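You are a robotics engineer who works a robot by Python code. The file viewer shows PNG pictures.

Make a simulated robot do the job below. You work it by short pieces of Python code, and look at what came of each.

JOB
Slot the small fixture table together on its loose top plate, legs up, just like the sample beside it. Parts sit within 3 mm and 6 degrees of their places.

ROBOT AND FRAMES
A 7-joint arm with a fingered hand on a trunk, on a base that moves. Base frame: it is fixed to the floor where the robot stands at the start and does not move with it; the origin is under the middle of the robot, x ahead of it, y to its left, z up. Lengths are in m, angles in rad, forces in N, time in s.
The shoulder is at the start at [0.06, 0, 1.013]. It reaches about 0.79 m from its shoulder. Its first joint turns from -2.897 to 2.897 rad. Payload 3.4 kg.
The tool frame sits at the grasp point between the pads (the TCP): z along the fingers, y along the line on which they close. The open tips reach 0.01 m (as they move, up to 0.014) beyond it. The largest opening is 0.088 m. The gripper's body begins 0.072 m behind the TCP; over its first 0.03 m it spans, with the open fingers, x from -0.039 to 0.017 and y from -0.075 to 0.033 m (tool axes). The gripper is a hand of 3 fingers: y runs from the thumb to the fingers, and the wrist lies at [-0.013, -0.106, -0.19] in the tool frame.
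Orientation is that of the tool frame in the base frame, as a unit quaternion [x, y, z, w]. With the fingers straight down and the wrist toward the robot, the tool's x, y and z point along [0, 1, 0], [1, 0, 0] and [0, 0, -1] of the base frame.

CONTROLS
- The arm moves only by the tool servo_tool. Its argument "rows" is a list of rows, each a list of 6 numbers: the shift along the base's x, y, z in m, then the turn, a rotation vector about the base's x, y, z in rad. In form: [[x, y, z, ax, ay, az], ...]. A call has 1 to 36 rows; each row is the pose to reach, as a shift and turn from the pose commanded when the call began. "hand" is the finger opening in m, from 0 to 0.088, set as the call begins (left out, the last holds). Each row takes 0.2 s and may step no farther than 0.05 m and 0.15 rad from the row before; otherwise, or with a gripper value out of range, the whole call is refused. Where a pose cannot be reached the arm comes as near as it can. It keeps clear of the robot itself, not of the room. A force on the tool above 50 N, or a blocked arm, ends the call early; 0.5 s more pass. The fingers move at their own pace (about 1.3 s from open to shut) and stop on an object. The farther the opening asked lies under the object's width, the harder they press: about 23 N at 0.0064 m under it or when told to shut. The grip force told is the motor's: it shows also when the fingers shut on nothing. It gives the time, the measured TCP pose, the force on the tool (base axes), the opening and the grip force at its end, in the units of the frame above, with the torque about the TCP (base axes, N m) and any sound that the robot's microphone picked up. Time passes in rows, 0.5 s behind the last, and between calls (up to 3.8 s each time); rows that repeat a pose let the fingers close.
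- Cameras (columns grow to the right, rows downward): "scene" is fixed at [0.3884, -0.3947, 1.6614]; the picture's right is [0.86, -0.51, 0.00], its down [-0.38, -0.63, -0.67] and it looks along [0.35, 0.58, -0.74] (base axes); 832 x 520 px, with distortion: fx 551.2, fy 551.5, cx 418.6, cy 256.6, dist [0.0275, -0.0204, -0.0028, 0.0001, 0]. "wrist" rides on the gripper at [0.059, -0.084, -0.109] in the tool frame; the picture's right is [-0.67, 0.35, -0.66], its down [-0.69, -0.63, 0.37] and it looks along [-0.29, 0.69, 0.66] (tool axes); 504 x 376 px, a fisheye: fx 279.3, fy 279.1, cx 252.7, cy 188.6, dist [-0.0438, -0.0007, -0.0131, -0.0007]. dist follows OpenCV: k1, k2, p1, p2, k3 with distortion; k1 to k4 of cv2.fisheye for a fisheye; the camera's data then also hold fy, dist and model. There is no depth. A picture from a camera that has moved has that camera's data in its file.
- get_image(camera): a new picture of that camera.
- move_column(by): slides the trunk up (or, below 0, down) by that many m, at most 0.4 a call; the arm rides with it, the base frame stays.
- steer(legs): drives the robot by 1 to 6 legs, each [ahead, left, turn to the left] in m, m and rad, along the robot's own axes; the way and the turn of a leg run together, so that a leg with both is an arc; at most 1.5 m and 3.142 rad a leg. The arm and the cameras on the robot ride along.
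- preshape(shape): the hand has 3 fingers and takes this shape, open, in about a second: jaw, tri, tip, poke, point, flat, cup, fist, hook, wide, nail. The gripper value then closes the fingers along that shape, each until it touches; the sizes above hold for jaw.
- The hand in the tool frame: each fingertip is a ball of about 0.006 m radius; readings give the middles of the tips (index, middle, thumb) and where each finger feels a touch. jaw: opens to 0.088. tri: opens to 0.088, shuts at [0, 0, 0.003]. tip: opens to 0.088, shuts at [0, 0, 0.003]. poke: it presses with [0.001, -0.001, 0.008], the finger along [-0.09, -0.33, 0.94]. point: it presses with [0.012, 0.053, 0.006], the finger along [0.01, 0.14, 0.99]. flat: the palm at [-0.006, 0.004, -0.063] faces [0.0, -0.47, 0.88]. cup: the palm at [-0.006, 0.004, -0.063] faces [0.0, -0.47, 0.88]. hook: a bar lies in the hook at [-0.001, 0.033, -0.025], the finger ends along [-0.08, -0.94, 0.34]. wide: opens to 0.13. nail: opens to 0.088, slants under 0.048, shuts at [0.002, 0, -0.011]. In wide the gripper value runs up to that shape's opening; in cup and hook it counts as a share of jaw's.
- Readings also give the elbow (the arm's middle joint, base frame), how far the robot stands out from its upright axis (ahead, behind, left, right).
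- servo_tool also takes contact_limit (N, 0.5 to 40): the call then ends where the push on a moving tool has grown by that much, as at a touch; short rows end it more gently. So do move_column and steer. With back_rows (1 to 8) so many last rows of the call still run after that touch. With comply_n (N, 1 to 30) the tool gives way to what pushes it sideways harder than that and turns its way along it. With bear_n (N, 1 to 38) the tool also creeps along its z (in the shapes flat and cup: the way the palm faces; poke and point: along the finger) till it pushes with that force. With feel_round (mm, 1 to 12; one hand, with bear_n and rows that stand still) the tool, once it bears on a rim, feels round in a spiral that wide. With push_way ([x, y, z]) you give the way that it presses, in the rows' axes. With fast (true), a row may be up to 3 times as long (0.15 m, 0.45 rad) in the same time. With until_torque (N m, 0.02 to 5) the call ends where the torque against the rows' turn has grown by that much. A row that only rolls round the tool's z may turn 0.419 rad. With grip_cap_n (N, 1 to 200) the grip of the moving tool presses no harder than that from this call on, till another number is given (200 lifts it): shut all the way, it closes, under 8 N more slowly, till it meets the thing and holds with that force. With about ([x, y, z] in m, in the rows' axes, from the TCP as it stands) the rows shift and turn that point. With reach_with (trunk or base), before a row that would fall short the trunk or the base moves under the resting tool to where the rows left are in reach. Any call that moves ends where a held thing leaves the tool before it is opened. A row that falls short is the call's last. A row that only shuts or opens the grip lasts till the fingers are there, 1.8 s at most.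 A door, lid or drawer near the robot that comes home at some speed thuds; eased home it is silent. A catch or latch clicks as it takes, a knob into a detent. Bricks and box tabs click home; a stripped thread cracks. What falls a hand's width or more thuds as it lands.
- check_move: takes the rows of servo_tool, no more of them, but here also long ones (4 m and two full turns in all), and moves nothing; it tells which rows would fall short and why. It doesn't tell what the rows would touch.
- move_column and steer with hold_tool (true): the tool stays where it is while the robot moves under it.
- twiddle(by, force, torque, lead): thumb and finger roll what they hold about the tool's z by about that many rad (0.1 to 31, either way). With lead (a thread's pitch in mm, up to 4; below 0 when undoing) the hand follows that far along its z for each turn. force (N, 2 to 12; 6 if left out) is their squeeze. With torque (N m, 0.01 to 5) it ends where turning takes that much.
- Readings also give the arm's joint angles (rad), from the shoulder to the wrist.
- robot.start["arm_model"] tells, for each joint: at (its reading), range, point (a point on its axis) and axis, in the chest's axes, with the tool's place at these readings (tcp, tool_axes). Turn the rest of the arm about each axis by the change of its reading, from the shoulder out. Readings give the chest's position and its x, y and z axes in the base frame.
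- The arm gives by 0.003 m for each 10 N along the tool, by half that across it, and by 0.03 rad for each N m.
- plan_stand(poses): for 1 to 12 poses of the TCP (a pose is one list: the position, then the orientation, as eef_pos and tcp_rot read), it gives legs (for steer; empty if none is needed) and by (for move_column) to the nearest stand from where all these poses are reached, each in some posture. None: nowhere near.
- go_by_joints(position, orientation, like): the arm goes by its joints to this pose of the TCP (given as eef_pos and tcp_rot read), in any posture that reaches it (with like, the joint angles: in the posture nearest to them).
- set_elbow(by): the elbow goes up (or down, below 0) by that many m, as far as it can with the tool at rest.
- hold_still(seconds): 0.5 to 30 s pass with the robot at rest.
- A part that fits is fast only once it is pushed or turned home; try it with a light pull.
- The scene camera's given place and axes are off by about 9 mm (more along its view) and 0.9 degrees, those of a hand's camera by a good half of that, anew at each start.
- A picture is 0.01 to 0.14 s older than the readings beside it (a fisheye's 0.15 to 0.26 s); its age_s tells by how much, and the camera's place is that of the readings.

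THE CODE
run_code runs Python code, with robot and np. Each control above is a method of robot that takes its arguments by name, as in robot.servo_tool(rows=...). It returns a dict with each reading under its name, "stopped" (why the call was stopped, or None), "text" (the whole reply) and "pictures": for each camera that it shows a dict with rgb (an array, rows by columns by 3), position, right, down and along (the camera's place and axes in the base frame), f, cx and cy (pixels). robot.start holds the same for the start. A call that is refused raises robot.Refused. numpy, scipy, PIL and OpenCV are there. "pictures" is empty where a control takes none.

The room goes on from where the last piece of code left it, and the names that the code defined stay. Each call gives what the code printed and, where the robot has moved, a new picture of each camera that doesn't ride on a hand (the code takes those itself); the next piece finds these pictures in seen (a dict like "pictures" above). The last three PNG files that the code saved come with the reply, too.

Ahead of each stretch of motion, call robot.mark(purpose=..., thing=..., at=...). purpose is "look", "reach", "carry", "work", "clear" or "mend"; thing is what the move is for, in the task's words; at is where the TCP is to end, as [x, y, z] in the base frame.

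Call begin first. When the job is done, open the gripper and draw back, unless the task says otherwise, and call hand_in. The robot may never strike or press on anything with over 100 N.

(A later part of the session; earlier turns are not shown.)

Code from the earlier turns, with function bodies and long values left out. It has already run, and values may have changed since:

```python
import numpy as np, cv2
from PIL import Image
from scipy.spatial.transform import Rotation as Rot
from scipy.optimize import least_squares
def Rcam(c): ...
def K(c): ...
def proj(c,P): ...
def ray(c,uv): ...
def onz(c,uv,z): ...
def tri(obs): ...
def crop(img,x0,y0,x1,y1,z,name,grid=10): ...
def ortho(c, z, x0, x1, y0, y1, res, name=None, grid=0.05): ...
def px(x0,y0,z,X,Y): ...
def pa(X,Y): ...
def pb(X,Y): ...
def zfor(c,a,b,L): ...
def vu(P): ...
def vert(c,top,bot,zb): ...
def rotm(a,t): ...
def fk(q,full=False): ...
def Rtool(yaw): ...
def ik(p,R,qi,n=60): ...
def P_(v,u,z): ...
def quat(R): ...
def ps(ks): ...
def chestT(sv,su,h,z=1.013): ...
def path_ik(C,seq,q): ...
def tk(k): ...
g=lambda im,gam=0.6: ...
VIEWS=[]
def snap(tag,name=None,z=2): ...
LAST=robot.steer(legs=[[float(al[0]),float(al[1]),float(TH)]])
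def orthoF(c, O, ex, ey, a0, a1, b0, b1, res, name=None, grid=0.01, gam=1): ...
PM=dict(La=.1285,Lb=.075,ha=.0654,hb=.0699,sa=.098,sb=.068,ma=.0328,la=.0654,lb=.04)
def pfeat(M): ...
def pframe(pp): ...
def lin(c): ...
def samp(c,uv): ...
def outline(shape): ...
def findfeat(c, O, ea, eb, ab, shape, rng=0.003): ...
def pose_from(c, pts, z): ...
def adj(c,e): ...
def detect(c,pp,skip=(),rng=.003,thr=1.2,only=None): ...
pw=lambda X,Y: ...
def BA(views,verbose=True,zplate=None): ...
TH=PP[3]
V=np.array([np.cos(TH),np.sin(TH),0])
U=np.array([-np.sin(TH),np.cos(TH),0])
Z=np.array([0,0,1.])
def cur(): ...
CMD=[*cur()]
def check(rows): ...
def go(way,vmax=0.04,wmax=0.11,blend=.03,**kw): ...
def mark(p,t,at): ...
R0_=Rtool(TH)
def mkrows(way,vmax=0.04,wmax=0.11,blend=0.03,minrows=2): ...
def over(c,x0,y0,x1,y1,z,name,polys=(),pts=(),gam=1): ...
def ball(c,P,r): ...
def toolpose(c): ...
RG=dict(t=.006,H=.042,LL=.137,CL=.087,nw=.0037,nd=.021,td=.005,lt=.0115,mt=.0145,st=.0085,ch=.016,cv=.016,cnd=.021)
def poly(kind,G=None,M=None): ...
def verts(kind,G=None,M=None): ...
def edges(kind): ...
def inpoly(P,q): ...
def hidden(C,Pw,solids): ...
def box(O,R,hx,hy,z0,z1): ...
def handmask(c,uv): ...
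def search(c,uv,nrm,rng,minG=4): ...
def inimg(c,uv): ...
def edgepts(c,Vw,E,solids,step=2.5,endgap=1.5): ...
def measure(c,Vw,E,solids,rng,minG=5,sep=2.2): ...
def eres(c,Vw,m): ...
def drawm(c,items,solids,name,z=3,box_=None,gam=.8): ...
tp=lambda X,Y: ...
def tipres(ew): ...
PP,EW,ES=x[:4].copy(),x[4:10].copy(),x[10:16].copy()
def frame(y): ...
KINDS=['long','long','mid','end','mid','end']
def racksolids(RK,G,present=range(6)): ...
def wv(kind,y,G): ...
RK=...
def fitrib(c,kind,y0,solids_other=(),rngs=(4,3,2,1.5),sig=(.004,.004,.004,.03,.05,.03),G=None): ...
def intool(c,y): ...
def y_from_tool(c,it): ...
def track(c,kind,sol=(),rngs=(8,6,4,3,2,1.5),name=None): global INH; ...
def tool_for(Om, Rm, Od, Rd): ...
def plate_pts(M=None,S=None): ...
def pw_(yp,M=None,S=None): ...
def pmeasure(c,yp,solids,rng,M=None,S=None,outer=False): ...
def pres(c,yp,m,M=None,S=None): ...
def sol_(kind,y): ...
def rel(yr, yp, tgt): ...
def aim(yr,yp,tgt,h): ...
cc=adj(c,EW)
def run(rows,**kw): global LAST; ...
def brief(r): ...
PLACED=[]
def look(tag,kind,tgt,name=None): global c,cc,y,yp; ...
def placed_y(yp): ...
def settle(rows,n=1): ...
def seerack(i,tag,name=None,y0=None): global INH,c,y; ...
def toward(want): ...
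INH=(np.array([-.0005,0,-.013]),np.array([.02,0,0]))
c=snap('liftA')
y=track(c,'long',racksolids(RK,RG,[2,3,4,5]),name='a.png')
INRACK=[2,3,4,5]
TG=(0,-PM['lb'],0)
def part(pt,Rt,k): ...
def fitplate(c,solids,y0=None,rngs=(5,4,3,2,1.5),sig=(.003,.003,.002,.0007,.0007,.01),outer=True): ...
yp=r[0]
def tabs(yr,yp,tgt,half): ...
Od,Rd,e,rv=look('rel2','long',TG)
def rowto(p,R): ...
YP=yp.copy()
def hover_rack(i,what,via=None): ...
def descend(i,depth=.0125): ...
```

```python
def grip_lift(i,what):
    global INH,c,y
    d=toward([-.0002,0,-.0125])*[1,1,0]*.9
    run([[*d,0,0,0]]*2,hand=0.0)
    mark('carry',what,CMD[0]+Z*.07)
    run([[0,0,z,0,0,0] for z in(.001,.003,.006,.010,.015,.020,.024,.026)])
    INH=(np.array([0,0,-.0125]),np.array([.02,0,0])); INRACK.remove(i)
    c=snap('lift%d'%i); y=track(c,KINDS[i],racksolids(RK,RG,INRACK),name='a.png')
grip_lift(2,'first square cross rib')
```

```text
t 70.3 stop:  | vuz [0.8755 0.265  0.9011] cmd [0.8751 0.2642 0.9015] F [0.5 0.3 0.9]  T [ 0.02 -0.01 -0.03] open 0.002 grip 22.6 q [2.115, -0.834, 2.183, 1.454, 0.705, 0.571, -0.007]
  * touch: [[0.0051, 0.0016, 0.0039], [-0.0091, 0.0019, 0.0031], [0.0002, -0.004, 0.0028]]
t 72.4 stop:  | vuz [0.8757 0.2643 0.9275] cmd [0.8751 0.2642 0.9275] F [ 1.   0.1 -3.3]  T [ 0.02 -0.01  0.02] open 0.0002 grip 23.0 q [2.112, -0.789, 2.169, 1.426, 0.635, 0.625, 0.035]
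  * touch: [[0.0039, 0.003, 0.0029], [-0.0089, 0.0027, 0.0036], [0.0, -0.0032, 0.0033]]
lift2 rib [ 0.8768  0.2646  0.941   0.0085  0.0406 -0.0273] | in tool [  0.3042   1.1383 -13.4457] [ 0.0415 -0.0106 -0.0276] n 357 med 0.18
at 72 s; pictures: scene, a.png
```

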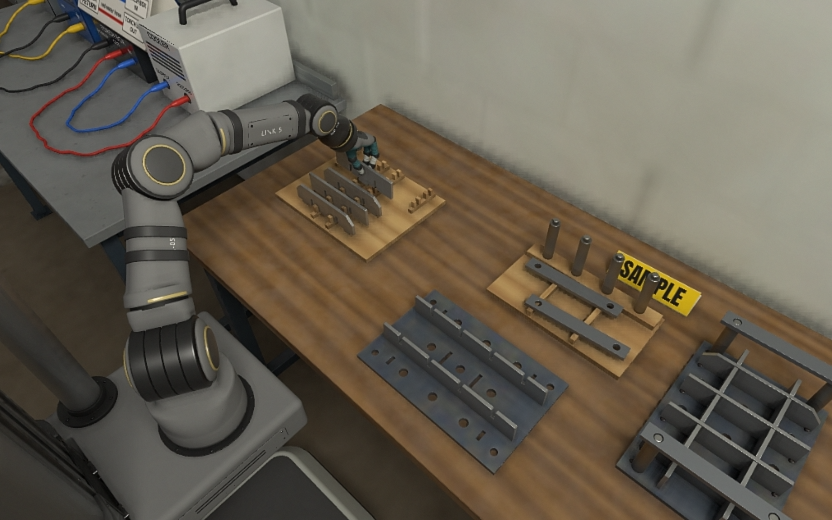

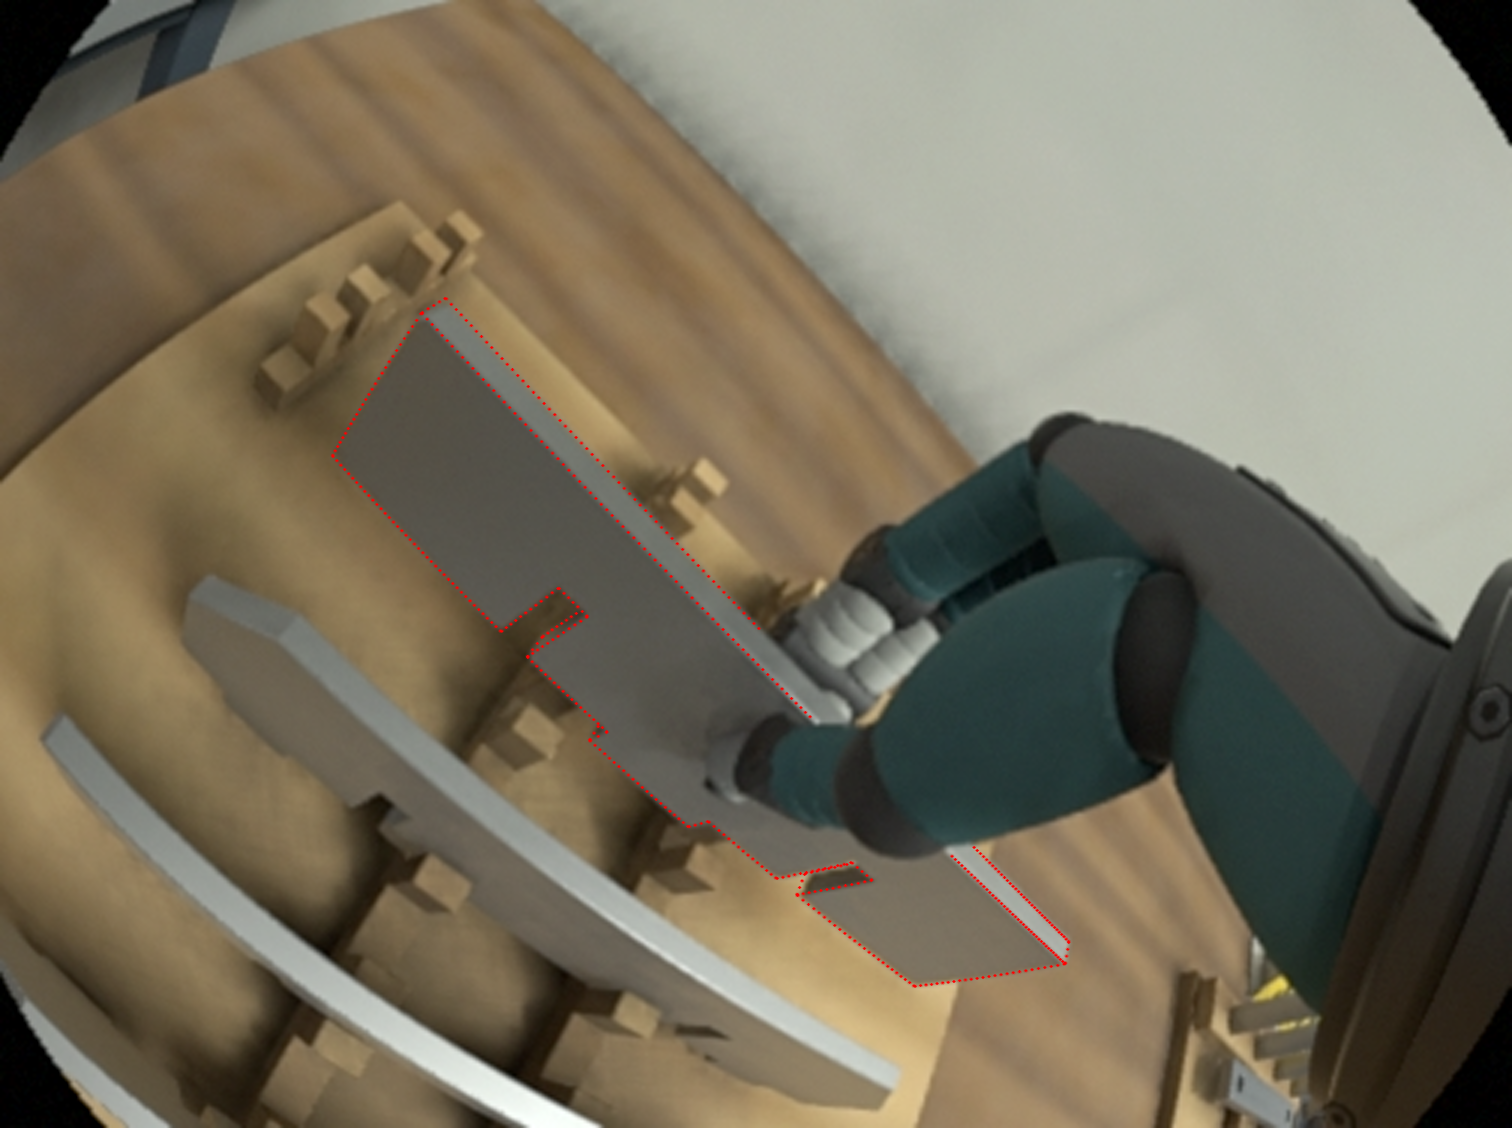

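```python
def refit_geom(views,kind,keys,rng=1.5):
    G=dict(RG); ys=[v['y'].copy() for v in views]; cams=[adj(v,EW) for v in views]; E=edges(kind); n=len(views)
    for it in range(3):
        ms=[measure(cams[i],wv(kind,ys[i],G),E,[(poly(kind,G),G['t'],*frame(ys[i]))],rng) for i in range(n)]
        def r_(x):
            G_=dict(G); G_.update(zip(keys,x[6*n:]))
            return np.concatenate([eres(cams[i],wv(kind,x[6*i:6*i+6],G_),ms[i])/.3 for i in range(n)]+[(x[6*n:]-[RG[k] for k in keys])/.001])
        s=least_squares(r_,np.r_[np.ravel(ys),[G[k] for k in keys]],x_scale=.001,loss='cauchy'); ys=s.x[:6*n].reshape(n,6); G.update(zip(keys,map(float,s.x[6*n:])))
    print({k:round(G[k]*1000,2) for k in keys},[intool(v,yy) for v,yy in zip(views,ys)]); return G
G=refit_geom([c],'mid',['CL','mt','cnd']); G2=refit_geom([c],'mid',['CL','mt','cnd','H','td','nw','t'])
O,R=frame(y); o=orthoF(adj(c,EW),O+R[:,1]*.003,-R[:,0],R[:,2],-.1,.1,-.06,.01,.00015,'b.png',gam=.6)
```

```text
{'CL': 89.07, 'mt': 14.7, 'cnd': 21.11} [(array([ 0.0006,  0.0003, -0.0143]), array([ 0.0345, -0.0127, -0.0254]))]
{'CL': 89.11, 'mt': 14.63, 'cnd': 21.0, 'H': 42.82, 'td': 7.17, 'nw': 3.44, 't': 6.14} [(array([ 0.0006,  0.0005, -0.0141]), array([ 0.0386, -0.012 , -0.026 ]))]
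at 72 s; pictures: b.png
```

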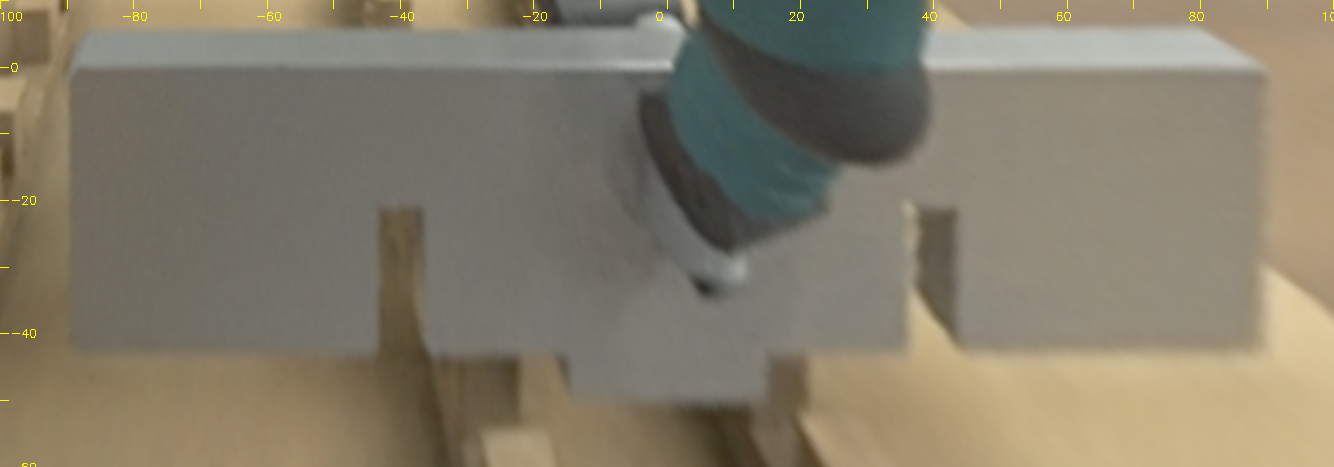

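```python
RG.update(CL=.08915,mt=.0147,cnd=.0211)
y=track(c,'mid',racksolids(RK,RG,INRACK),rngs=(2,1.5))
HC=RG['H']-RG['td']   # tab height at which the cross rib's lower edge meets the long ribs' tops
def carry_cross(kind,a,what):
    global TG,yp,Od,Rd,e,rv
    TG=(a,0,-np.pi/2); yp=YP.copy(); pt,Rt=aim(y,yp,TG,HC+.005); mark('carry',what,pt); p0=CMD[0].copy()
    up=p0.copy(); up[2]=.985; pre=pt+U*.03+V*.01; pre[2]=.978
    rows=settle(mkrows([(up,CMD[1]),(pre,Rt),(pt+Z*.015,Rt),(pt,Rt)],vmax=.032,wmax=.11,blend=.025),3); print(len(rows)); r=check(rows)
    if 'every row' in r['text']:
        run(rows); Od,Rd,e,rv=look('hovX',kind,TG,'a.png')
carry_cross('mid',-PM['ma'],'first square cross rib')
```

```text
lift2 rib [ 0.8761  0.2648  0.9417  0.0103  0.0344 -0.0254] | in tool [  0.5332   0.4148 -14.2291] [ 0.0353 -0.0125 -0.0257] n 359 med 0.16
  tab err mm (along, across, height) [199.38 481.46  33.07] rot (roll,pitch,yaw) [0.0363 0.0195 1.5466]
24
check: every row is in reach | fingertips at the last pose, as now bent (base frame): [[0.713, -0.035, 0.933], [0.701, -0.039, 0.932], [0.705, -0.025, 0.934]]
t 77.9 stop:  | vuz [ 0.6739 -0.2143  0.935 ] cmd [ 0.6735 -0.2153  0.9358] F [ 0.1  0.1 -3.9] mean T [-0.01  0.   -0.04] open 0.0001 grip 22.7 q [2.456, -0.815, 1.614, 1.969, 0.44, 0.679, 0.66]
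  * touch: [[0.0073, 0.003, 0.0033], [-0.009, 0.0013, 0.003], [0.0003, -0.0027, 0.0028]]
hovX rib [ 0.6753 -0.2142  0.949   0.0224 -0.041  -1.6177] | in tool [  1.6488   0.2647 -13.3074] [ 0.024  -0.0477 -0.0685] n 352 med 0.15
  plate [ 0.6767 -0.1829  0.8596 -0.0004 -0.0011 -0.0025] tool-cmd [-676.5  183.7 -859.7]
  tab err mm (along, across, height) [ 0.66  0.75 39.68] rot (roll,pitch,yaw) [-0.0113 -0.0391 -0.0447]
at 78 s; pictures: scene, a.png
```

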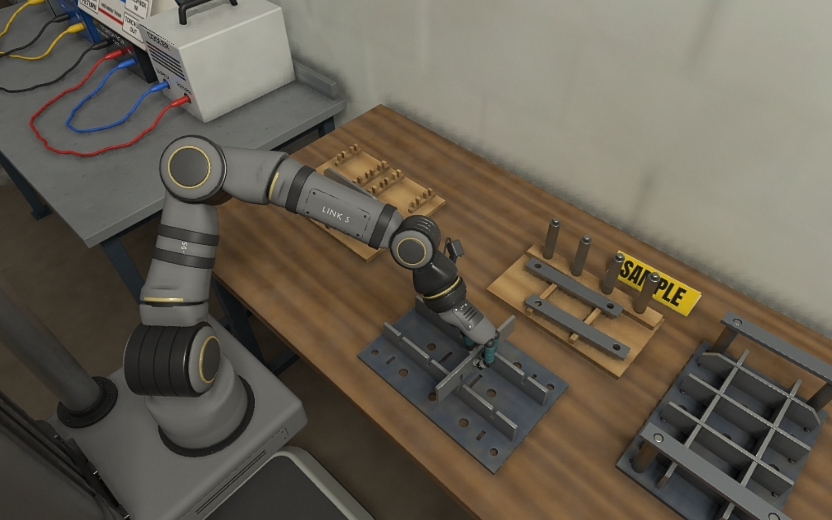

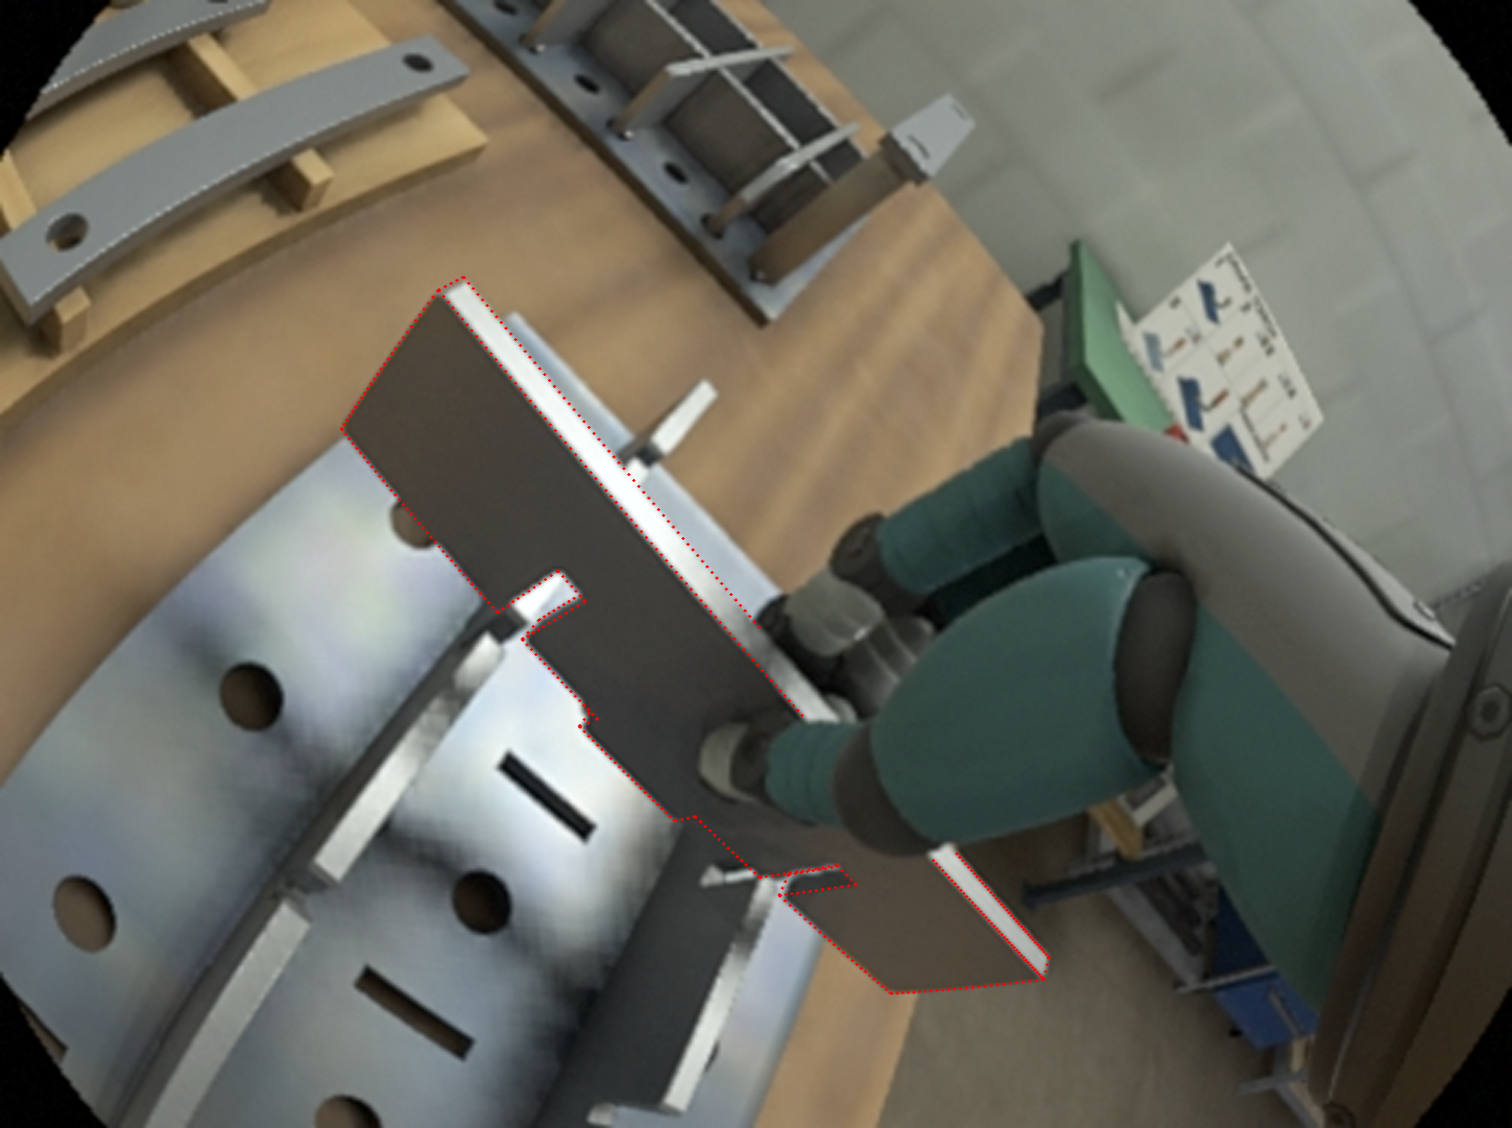

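```python
def crosses(yr,yp,tgt):
    Op,Rp=frame(yp); Or,Rr=frame(yr); Rd=Rp@rotm([0,0,1],tgt[2]); Od=Op+Rp@[tgt[0],-tgt[1],0]
    for s in(1,-1): print('   crossing',s,np.round((Rd.T@(Or+Rr@[s*PM['lb'],0,-RG['H']]-Od)-[s*PM['lb'],0,0])*1000,2))
crosses(y,yp,TG)
pt,Rt=part(*aim(y,yp,TG,HC+.002),.9)
run(settle(mkrows([(pt,Rt)],vmax=.006,wmax=.03),3))
Od,Rd,e,rv=look('hovX2','mid',TG); crosses(y,yp,TG); print(LAST['fingertips'])
```

```text
crossing 1 [ 0.34 -0.93 47.9 ]
   crossing -1 [ 0.48  2.6  44.79]
  tab err mm (along, across, height) [ 0.66  0.75 39.68] rot (roll,pitch,yaw) [-0.0113 -0.0391 -0.0447]
t 79.4 stop:  | vuz [ 0.6753 -0.2167  0.9353] cmd [ 0.6742 -0.2165  0.9348] F [ 0.1 -0.2 -3.5] mean T [-0.01 -0.01 -0.04] open 0.0001 grip 23.4 q [2.484, -0.801, 1.637, 1.941, 0.421, 0.689, 0.614]
  * touch: [[0.0071, 0.0028, 0.0033], [-0.0096, 0.0019, 0.0021], [0.0006, -0.0026, 0.003]]
hovX2 rib [ 0.6756 -0.2155  0.9478  0.0009 -0.0069 -1.5713] | in tool [  1.6127   0.2393 -13.3344] [ 0.0239 -0.05   -0.0658] n 347 med 0.14
  plate [ 0.6742 -0.1829  0.8583 -0.0006 -0.0013  0.0002] tool-cmd [-674.9  183.5 -858.5]
  tab err mm (along, across, height) [ 1.69 -0.15 39.72] rot (roll,pitch,yaw) [-0.0032 -0.0037 -0.0007]
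   crossing 1 [ 1.66 -0.16 46.54]
   crossing -1 [ 1.66 -0.11 46.24]
[[0.0069, 0.0057, 0.0026], [-0.0089, 0.0055, 0.0032], [0.001, -0.0063, 0.0032]]
at 79 s; pictures: scene
```

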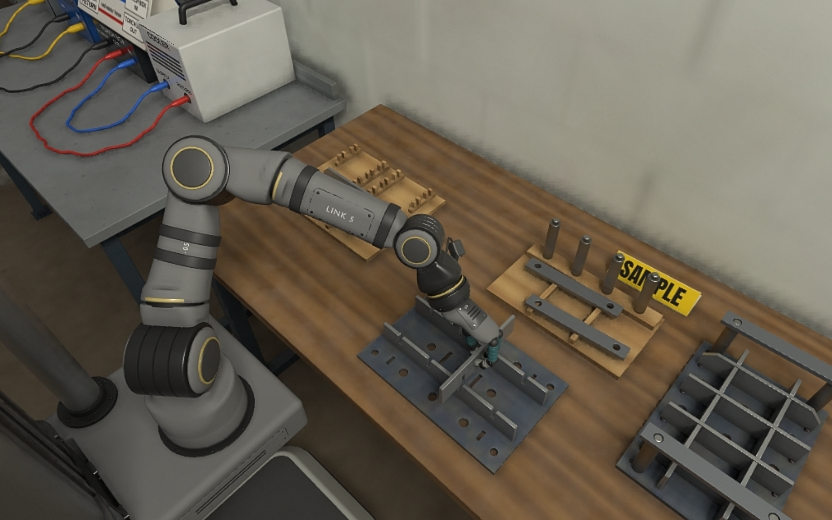

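```python
def lower(kind,what,k=.85,lim=3.,tag='insX',extra=.003):
    global Od,Rd,e,rv
    Od,Rd,e,rv=rel(y,yp,TG); d=-Rd[:,:2]@e[:2]*k; D=e[2]+RG['td']+extra
    zs=[0,0,.001,.0025,.0045]; 
    while zs[-1]<D: zs.append(zs[-1]+(.0035 if D-zs[-1]>.012 else .002))
    mark('work',what,CMD[0]+d-Z*(D-extra))
    run([[*(d-Z*z),0,0,-rv[2]*k] for z in zs],contact_limit=lim)
    Od,Rd,e,rv=look(tag,kind,TG,'a.png'); crosses(y,yp,TG)
lower('mid','first square cross rib')
```

```text
tab err mm (along, across, height) [ 1.69 -0.15 39.72] rot (roll,pitch,yaw) [-0.0032 -0.0037 -0.0007]
t 82.6 stop: stopped in row 13: the force on the tool changed by as much as was ask | vuz [ 0.6724 -0.2172  0.9081] cmd [ 0.6728 -0.2163  0.908 ] F [-0.6  1.4 -3. ]  T [ 0.01 -0.   -0.03] open 0.0001 grip 22.8 q [2.513, -0.826, 1.7, 1.977, 0.452, 0.621, 0.623]
  * touch: [[0.0056, 0.0027, 0.0028], [-0.009, 0.0018, 0.0026], [-0.0006, -0.0028, 0.0028]]
insX rib [ 0.6733 -0.2166  0.922   0.0292 -0.0123 -1.5488] | in tool [  0.2761   0.5654 -12.9114] [ 0.0364 -0.0707 -0.0434] n 326 med 0.12
  plate [ 0.6744 -0.1835  0.8591 -0.0004 -0.0012 -0.0002] tool-cmd [-674.7  183.4 -858. ]
  tab err mm (along, across, height) [ 0.23  0.16 13.12] rot (roll,pitch,yaw) [ 0.0112 -0.0253  0.022 ]
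   crossing 1 [ 0.04  0.95 20.8 ]
   crossing -1 [ 0.09 -0.79 18.78]
at 83 s; pictures: scene, a.png
```

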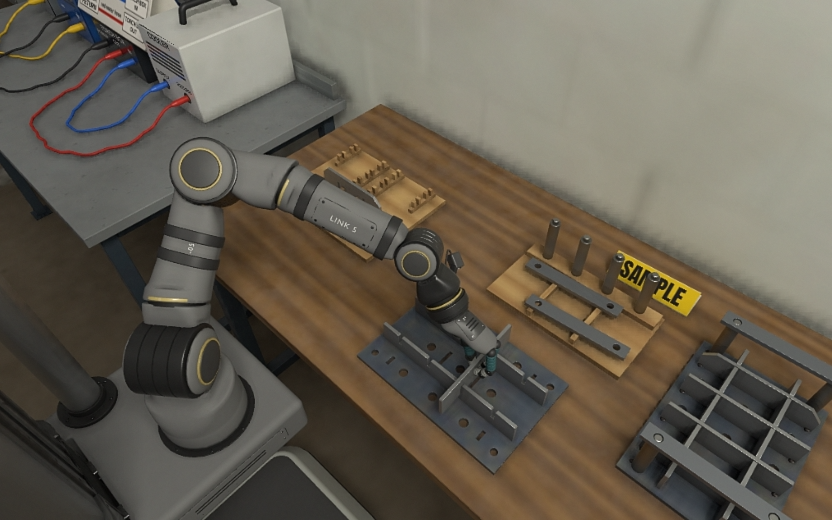

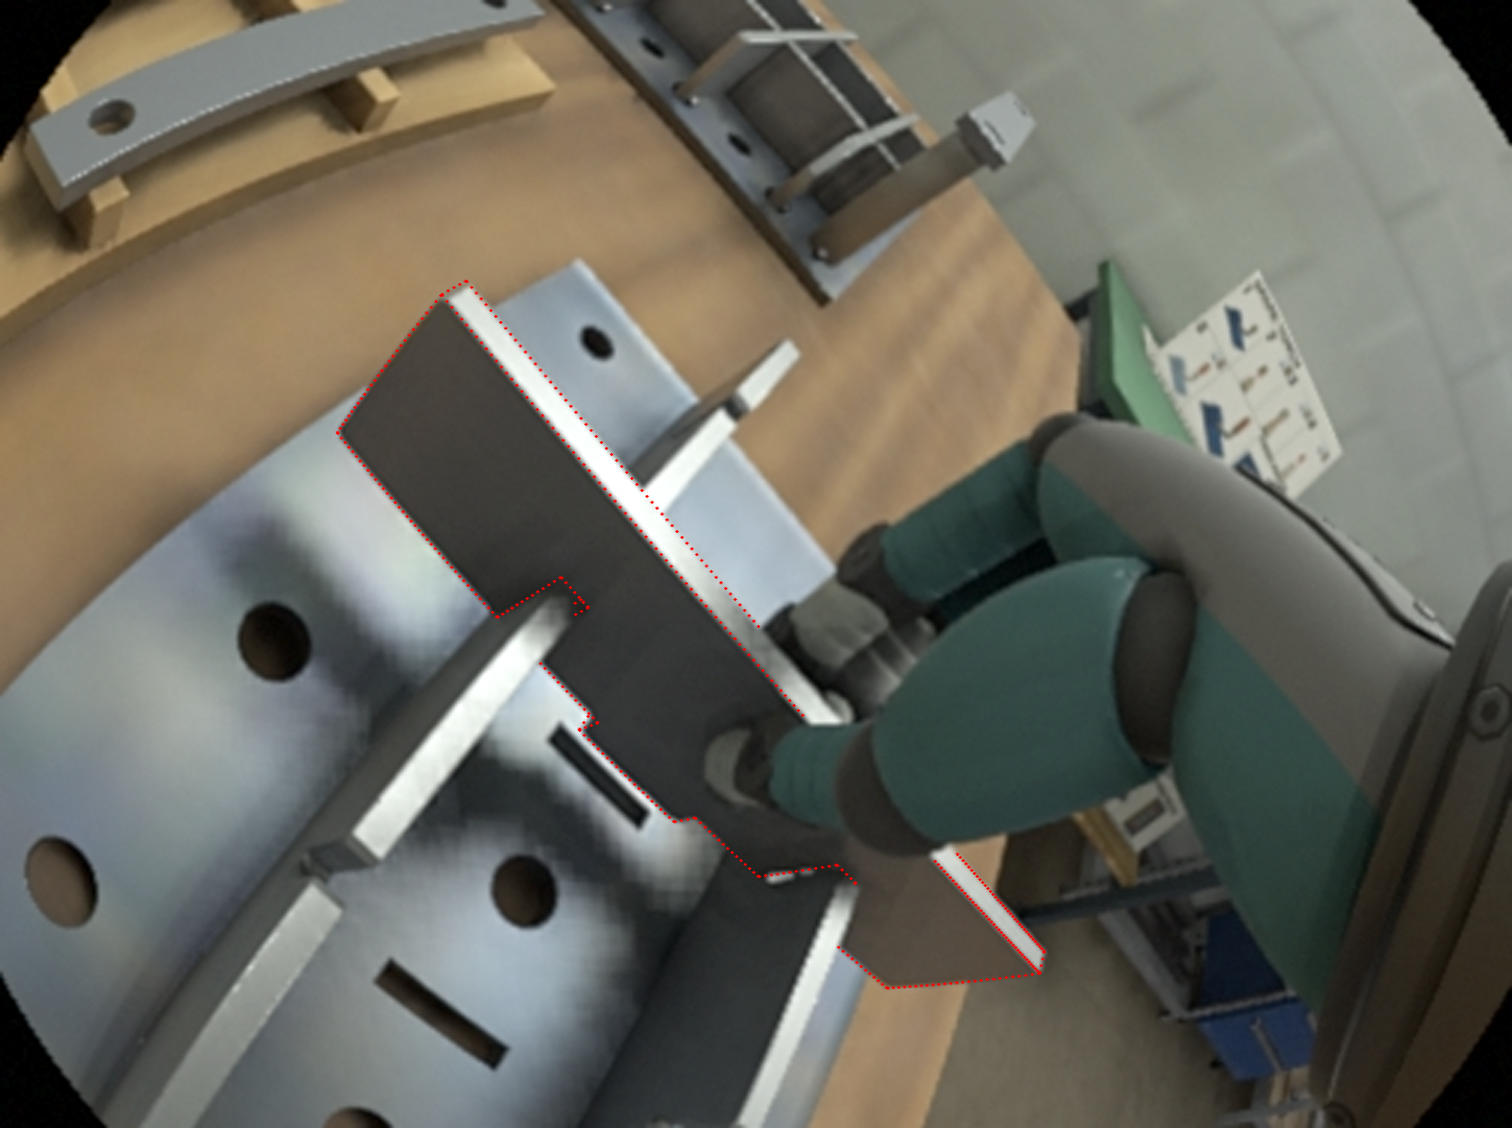

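```python
lower('mid','first square cross rib',k=.9,lim=4.5)
```

```text
tab err mm (along, across, height) [ 0.23  0.16 13.12] rot (roll,pitch,yaw) [ 0.0112 -0.0253  0.022 ]
t 84.5 stop: stopped in row 7: the force on the tool changed by as much as was aske | vuz [ 0.6732 -0.2171  0.9064] cmd [ 0.6726 -0.2165  0.9064] F [-0.1 -0.5 -1.8]  T [-0.01 -0.03 -0.04] open 0.0001 grip 22.8 q [2.52, -0.84, 1.705, 1.972, 0.459, 0.63, 0.639]
  * touch: [[0.004, 0.0031, 0.0024], [-0.0081, 0.0018, 0.0028], [0.0, -0.0031, 0.0028]]
insX rib [ 0.6723 -0.2167  0.9188  0.0609 -0.049  -1.5701] | in tool [ -0.7995   0.2537 -13.2644] [ 0.034  -0.1137 -0.0466] n 310 med 0.12
  plate [ 0.6759 -0.1833  0.8587 -0.0004 -0.0009 -0.0006] tool-cmd [-675.9  182.9 -859.6]
  tab err mm (along, across, height) [-0.08 -0.34 10.41] rot (roll,pitch,yaw) [ 0.008  -0.0691  0.0006]
   crossing 1 [-0.64 -0.38 19.8 ]
   crossing -1 [-0.45 -0.4  14.33]
at 85 s; pictures: scene, a.png
```

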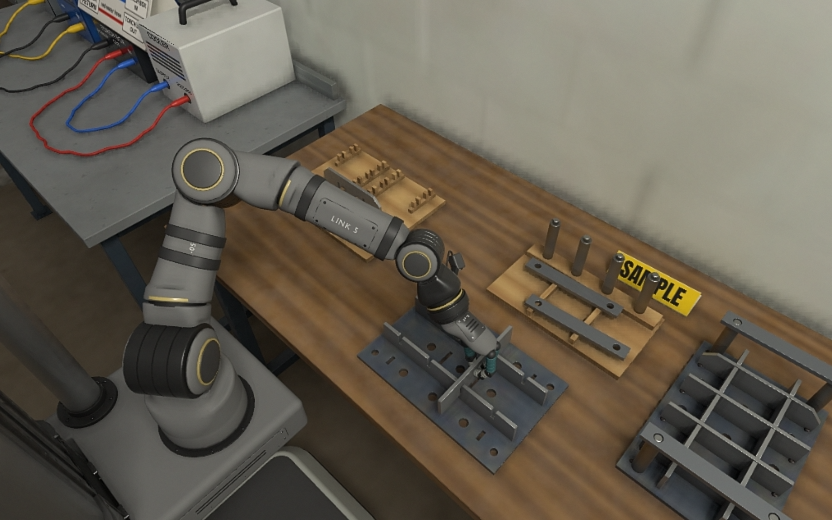

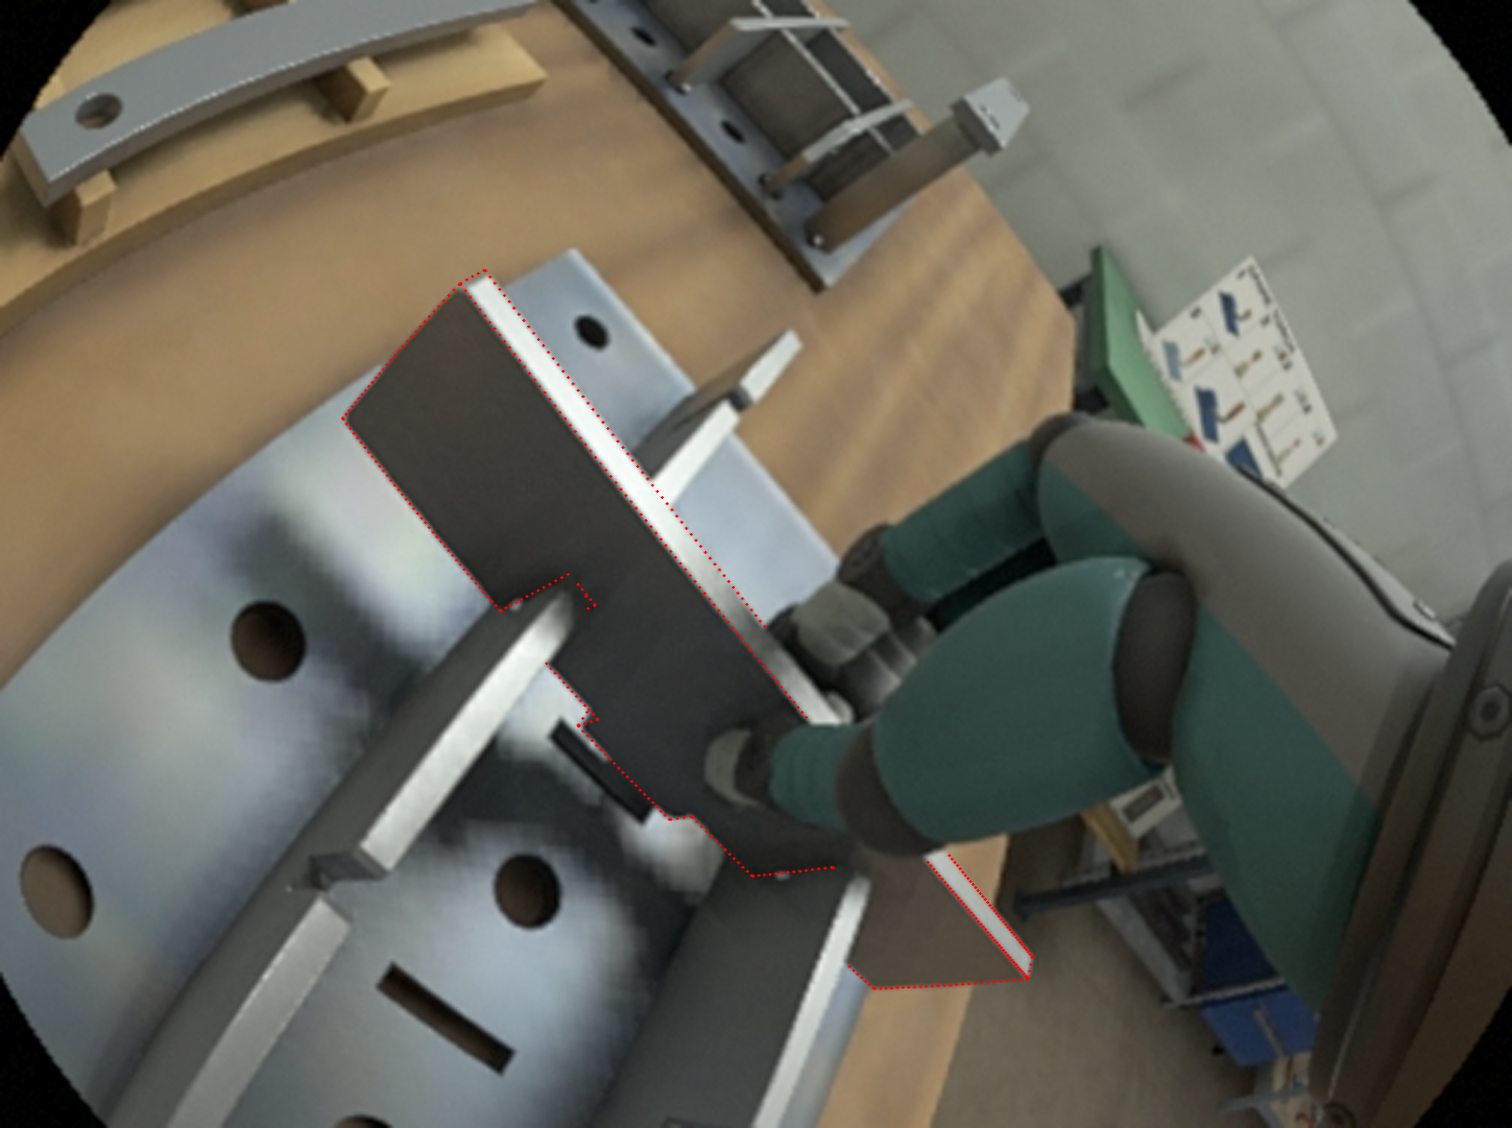

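```python
pt,Rt=aim(y,yp,TG,.0140)
run(settle(mkrows([(pt,Rt)],vmax=.003,wmax=.025),2))
Od,Rd,e,rv=look('adjX','mid',TG); crosses(y,yp,TG)
```

```text
tab err mm (along, across, height) [-0.08 -0.34 10.41] rot (roll,pitch,yaw) [ 0.008  -0.0691  0.0006]
t 86.0 stop:  | vuz [ 0.6748 -0.2151  0.9095] cmd [ 0.6752 -0.2158  0.9101] F [-1.1 -0.8 -3.2] mean T [-0.02 -0.01 -0.08] open 0.0001 grip 23.0 q [2.538, -0.885, 1.709, 1.909, 0.428, 0.712, 0.651]
  * touch: [[0.0035, 0.0033, 0.0037], [-0.007, 0.0009, 0.0035], [-0.0003, -0.0032, 0.0031]]
adjX rib [ 0.6765 -0.2156  0.9232 -0.0177  0.0191 -1.5938] | in tool [ -0.2784   0.3405 -13.0145] [ 0.0322 -0.0876 -0.0672] n 319 med 0.12
  plate [ 0.675  -0.1835  0.859  -0.0006 -0.0012 -0.001 ] tool-cmd [-674.8  183.6 -858.9]
  tab err mm (along, across, height) [ 0.37  0.59 14.37] rot (roll,pitch,yaw) [ 0.0015  0.0246 -0.0221]
   crossing 1 [ 0.51 -0.29 20.06]
   crossing -1 [ 0.56  1.46 22.02]
at 86 s; pictures: scene
```

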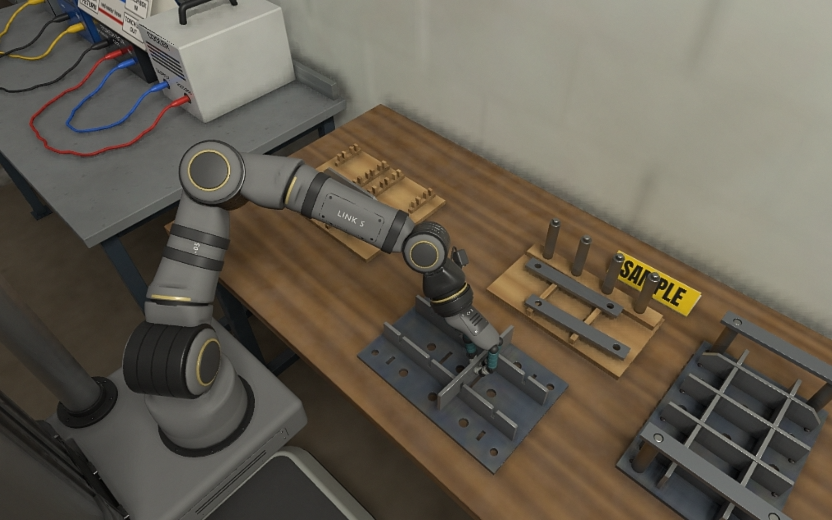

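```python
def lower(kind,what,k=.85,kp=.0,lim=3.,tag='insX',extra=.003,ky=None):
    global Od,Rd,e,rv
    Od,Rd,e,rv=rel(y,yp,TG); D=e[2]+RG['td']+extra; ky=k if ky is None else ky
    w=Rd@np.array([0,-rv[1]*kp,-rv[2]*ky]); Or,Rr=frame(y); B=Or+Rr@[0,0,-RG['H']]
    eb=Rd.T@(B-Od); d=-Rd[:,:2]@eb[:2]*k+np.cross(w,CMD[0]-B); d[2]=0
    zs=[0,0,.0008,.002,.0035,.0055]
    while zs[-1]<D: zs.append(zs[-1]+(.0035 if D-zs[-1]>.012 else .002))
    mark('work',what,CMD[0]+d-Z*(D-extra))
    run([[*(d-Z*z),*w] for z in zs],contact_limit=lim)
    Od,Rd,e,rv=look(tag,kind,TG,'a.png'); crosses(y,yp,TG)
lower('mid','first square cross rib',k=.8,kp=.5,lim=4.)
```

```text
tab err mm (along, across, height) [ 0.37  0.59 14.37] rot (roll,pitch,yaw) [ 0.0015  0.0246 -0.0221]
t 87.9 stop: stopped in row 7: the force on the tool changed by as much as was aske | vuz [ 0.6737 -0.2164  0.9072] cmd [ 0.6744 -0.2163  0.9072] F [-1.2 -1.7 -3.1]  T [-0.03 -0.   -0.05] open 0.0001 grip 23.3 q [2.531, -0.867, 1.71, 1.936, 0.433, 0.675, 0.634]
  * touch: [[0.0035, 0.0031, 0.0026], [-0.0079, 0.0022, 0.003], [0.0006, -0.0032, 0.0033]]
insX rib [ 0.6733 -0.2159  0.919   0.038  -0.0206 -1.564 ] | in tool [ -1.111    0.4632 -13.1224] [ 0.0406 -0.1359 -0.0545] n 305 med 0.10
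  plate [ 0.6747 -0.1829  0.8569 -0.0003 -0.0011 -0.001 ] tool-cmd [-675.9  183.3 -858.2]
  tab err mm (along, across, height) [ 0.5   0.2  12.34] rot (roll,pitch,yaw) [ 0.0114 -0.0363  0.0075]
   crossing 1 [ 0.23  0.41 20.45]
   crossing -1 [ 0.29 -0.17 17.57]
at 88 s; pictures: scene, a.png
```

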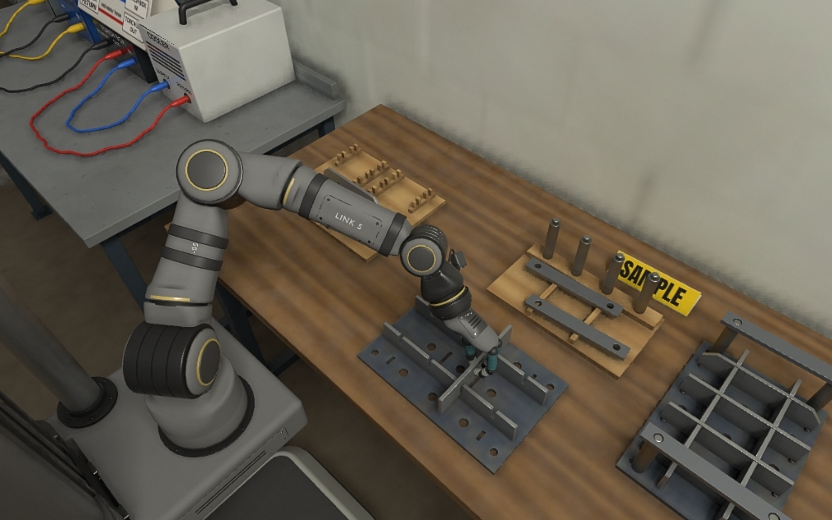

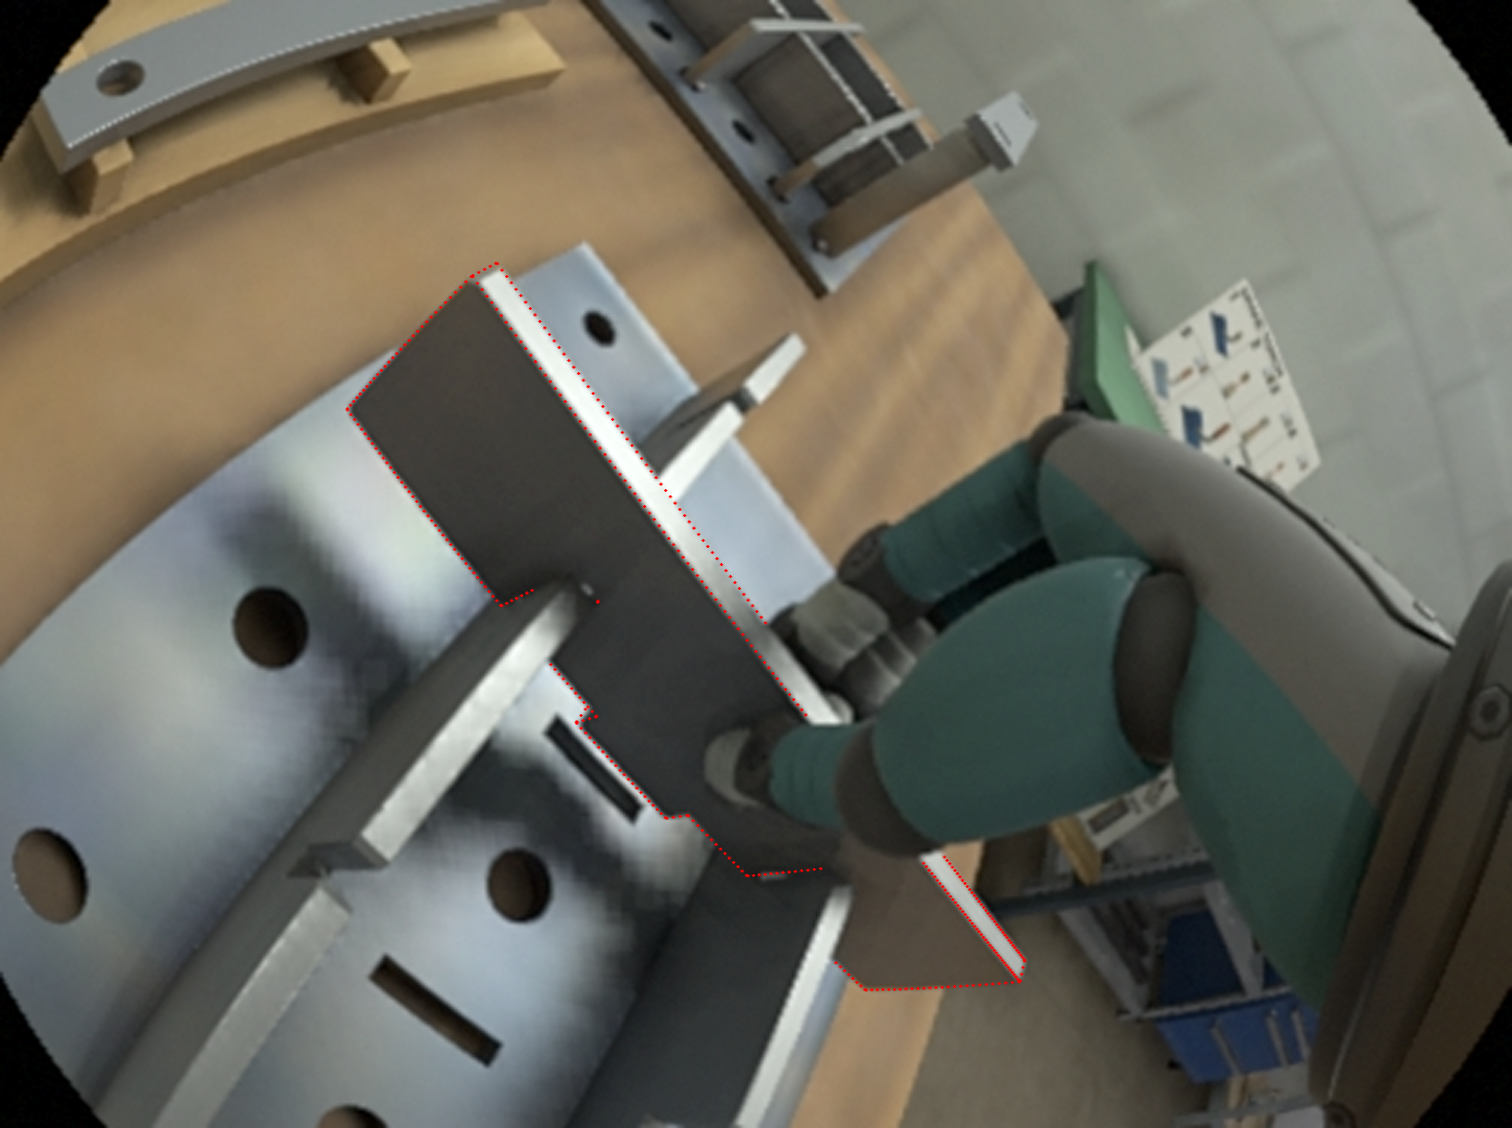

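```python
def longs(v,kind):
    vc=adj(v,EW); pl=placed_y(v['yp']); out=[]
    for i,(k,y0) in enumerate(pl):
        oth=[sol_(a,b) for j,(a,b) in enumerate(pl) if j!=i]+([sol_(kind,v['y'])] if kind else [])
        yy,sd,n,med=fitrib(vc,k,y0,oth,rngs=(3,2,1.5),sig=(.001,.0005,.0002,.002,.03,.005) if k=='long' else (.0005,.001,.0005,.03,.03,.01))
        Op,Rp=frame(v['yp']); Or,Rr=frame(yy); f=lambda a,z:np.round((Rp.T@(Or+Rr@[a,0,z]-Op))*[1000,-1000,1000],2)
        print('  ',k,'top',f(0,0),'notch floor',f(0,-RG['nd']),'bottom',f(0,-RG['H']),'rot',Rot.from_matrix((Rp@rotm([0,0,1],PLACED[i][1][2])).T@Rr).as_rotvec(),'n',n); out.append((k,yy))
    return out
for v in VIEWS[-5:]:
    print(v['tag']); L=longs(v,'mid')
ims=[cv2.resize(g(v['rgb'],.55)[165:235,150:220],None,fx=7,fy=7,interpolation=cv2.INTER_CUBIC) for v in VIEWS[-6:]]
Image.fromarray(np.vstack([np.hstack(ims[:3]),np.hstack(ims[3:])])).save('a.png')
drawm(cc,[(wv(k,yy,RG),edges(k)) for k,yy in L]+[(wv('mid',y,RG),edges('mid'))],[sol_(k,yy) for k,yy in L]+[sol_('mid',y)],'b.png',5,(60,100,310,376),gam=.6)
```

```text
hovX2
   long top [-0.95 38.89 39.84] notch floor [-1.45 38.91 17.2 ] bottom [-1.9  38.93 -3.28] rot [-0.0009  0.0222  0.0034] n 295
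   long top [ -0.21 -39.97  43.07] notch floor [ -0.22 -40.07  20.43] bottom [ -0.23 -40.17  -0.06] rot [ 0.0046  0.0005 -0.0008] n 135
insX
   long top [-1.25 38.36 38.78] notch floor [-1.79 38.62 16.15] bottom [-2.27 38.85 -4.33] rot [-0.0115  0.0236  0.0055] n 330
   long top [  0.05 -40.02  43.07] notch floor [  0.05 -40.13  20.43] bottom [  0.05 -40.22  -0.05] rot [ 0.0046 -0.0001 -0.0005] n 112
insX
   long top [-0.92 37.05 39.84] notch floor [-1.41 38.06 17.22] bottom [-1.84 38.98 -3.24] rot [-0.0448  0.0215  0.0055] n 338
   long top [ -0.54 -40.78  43.18] notch floor [ -0.56 -40.4   20.54] bottom [ -0.57 -40.06   0.06] rot [-0.0165  0.0005 -0.0014] n 116
adjX
   long top [-1.09 39.37 39.06] notch floor [-1.6  38.98 16.43] bottom [-2.06 38.62 -4.05] rot [0.0175 0.0224 0.0066] n 336
   long top [  0.2  -39.22  43.07] notch floor [  0.21 -39.65  20.43] bottom [  0.21 -40.03  -0.05] rot [ 0.0187 -0.0003  0.0007] n 111
insX
   long top [-1.2  38.2  39.14] notch floor [-1.67 38.56 16.51] bottom [-2.1  38.88 -3.97] rot [-0.0157  0.0211  0.0068] n 345
   long top [  0.13 -39.91  43.11] notch floor [  0.14 -39.95  20.47] bottom [  0.14 -39.98  -0.01] rot [ 0.0016 -0.0001  0.0002] n 109
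at 88 s; pictures: a.png, b.png
```

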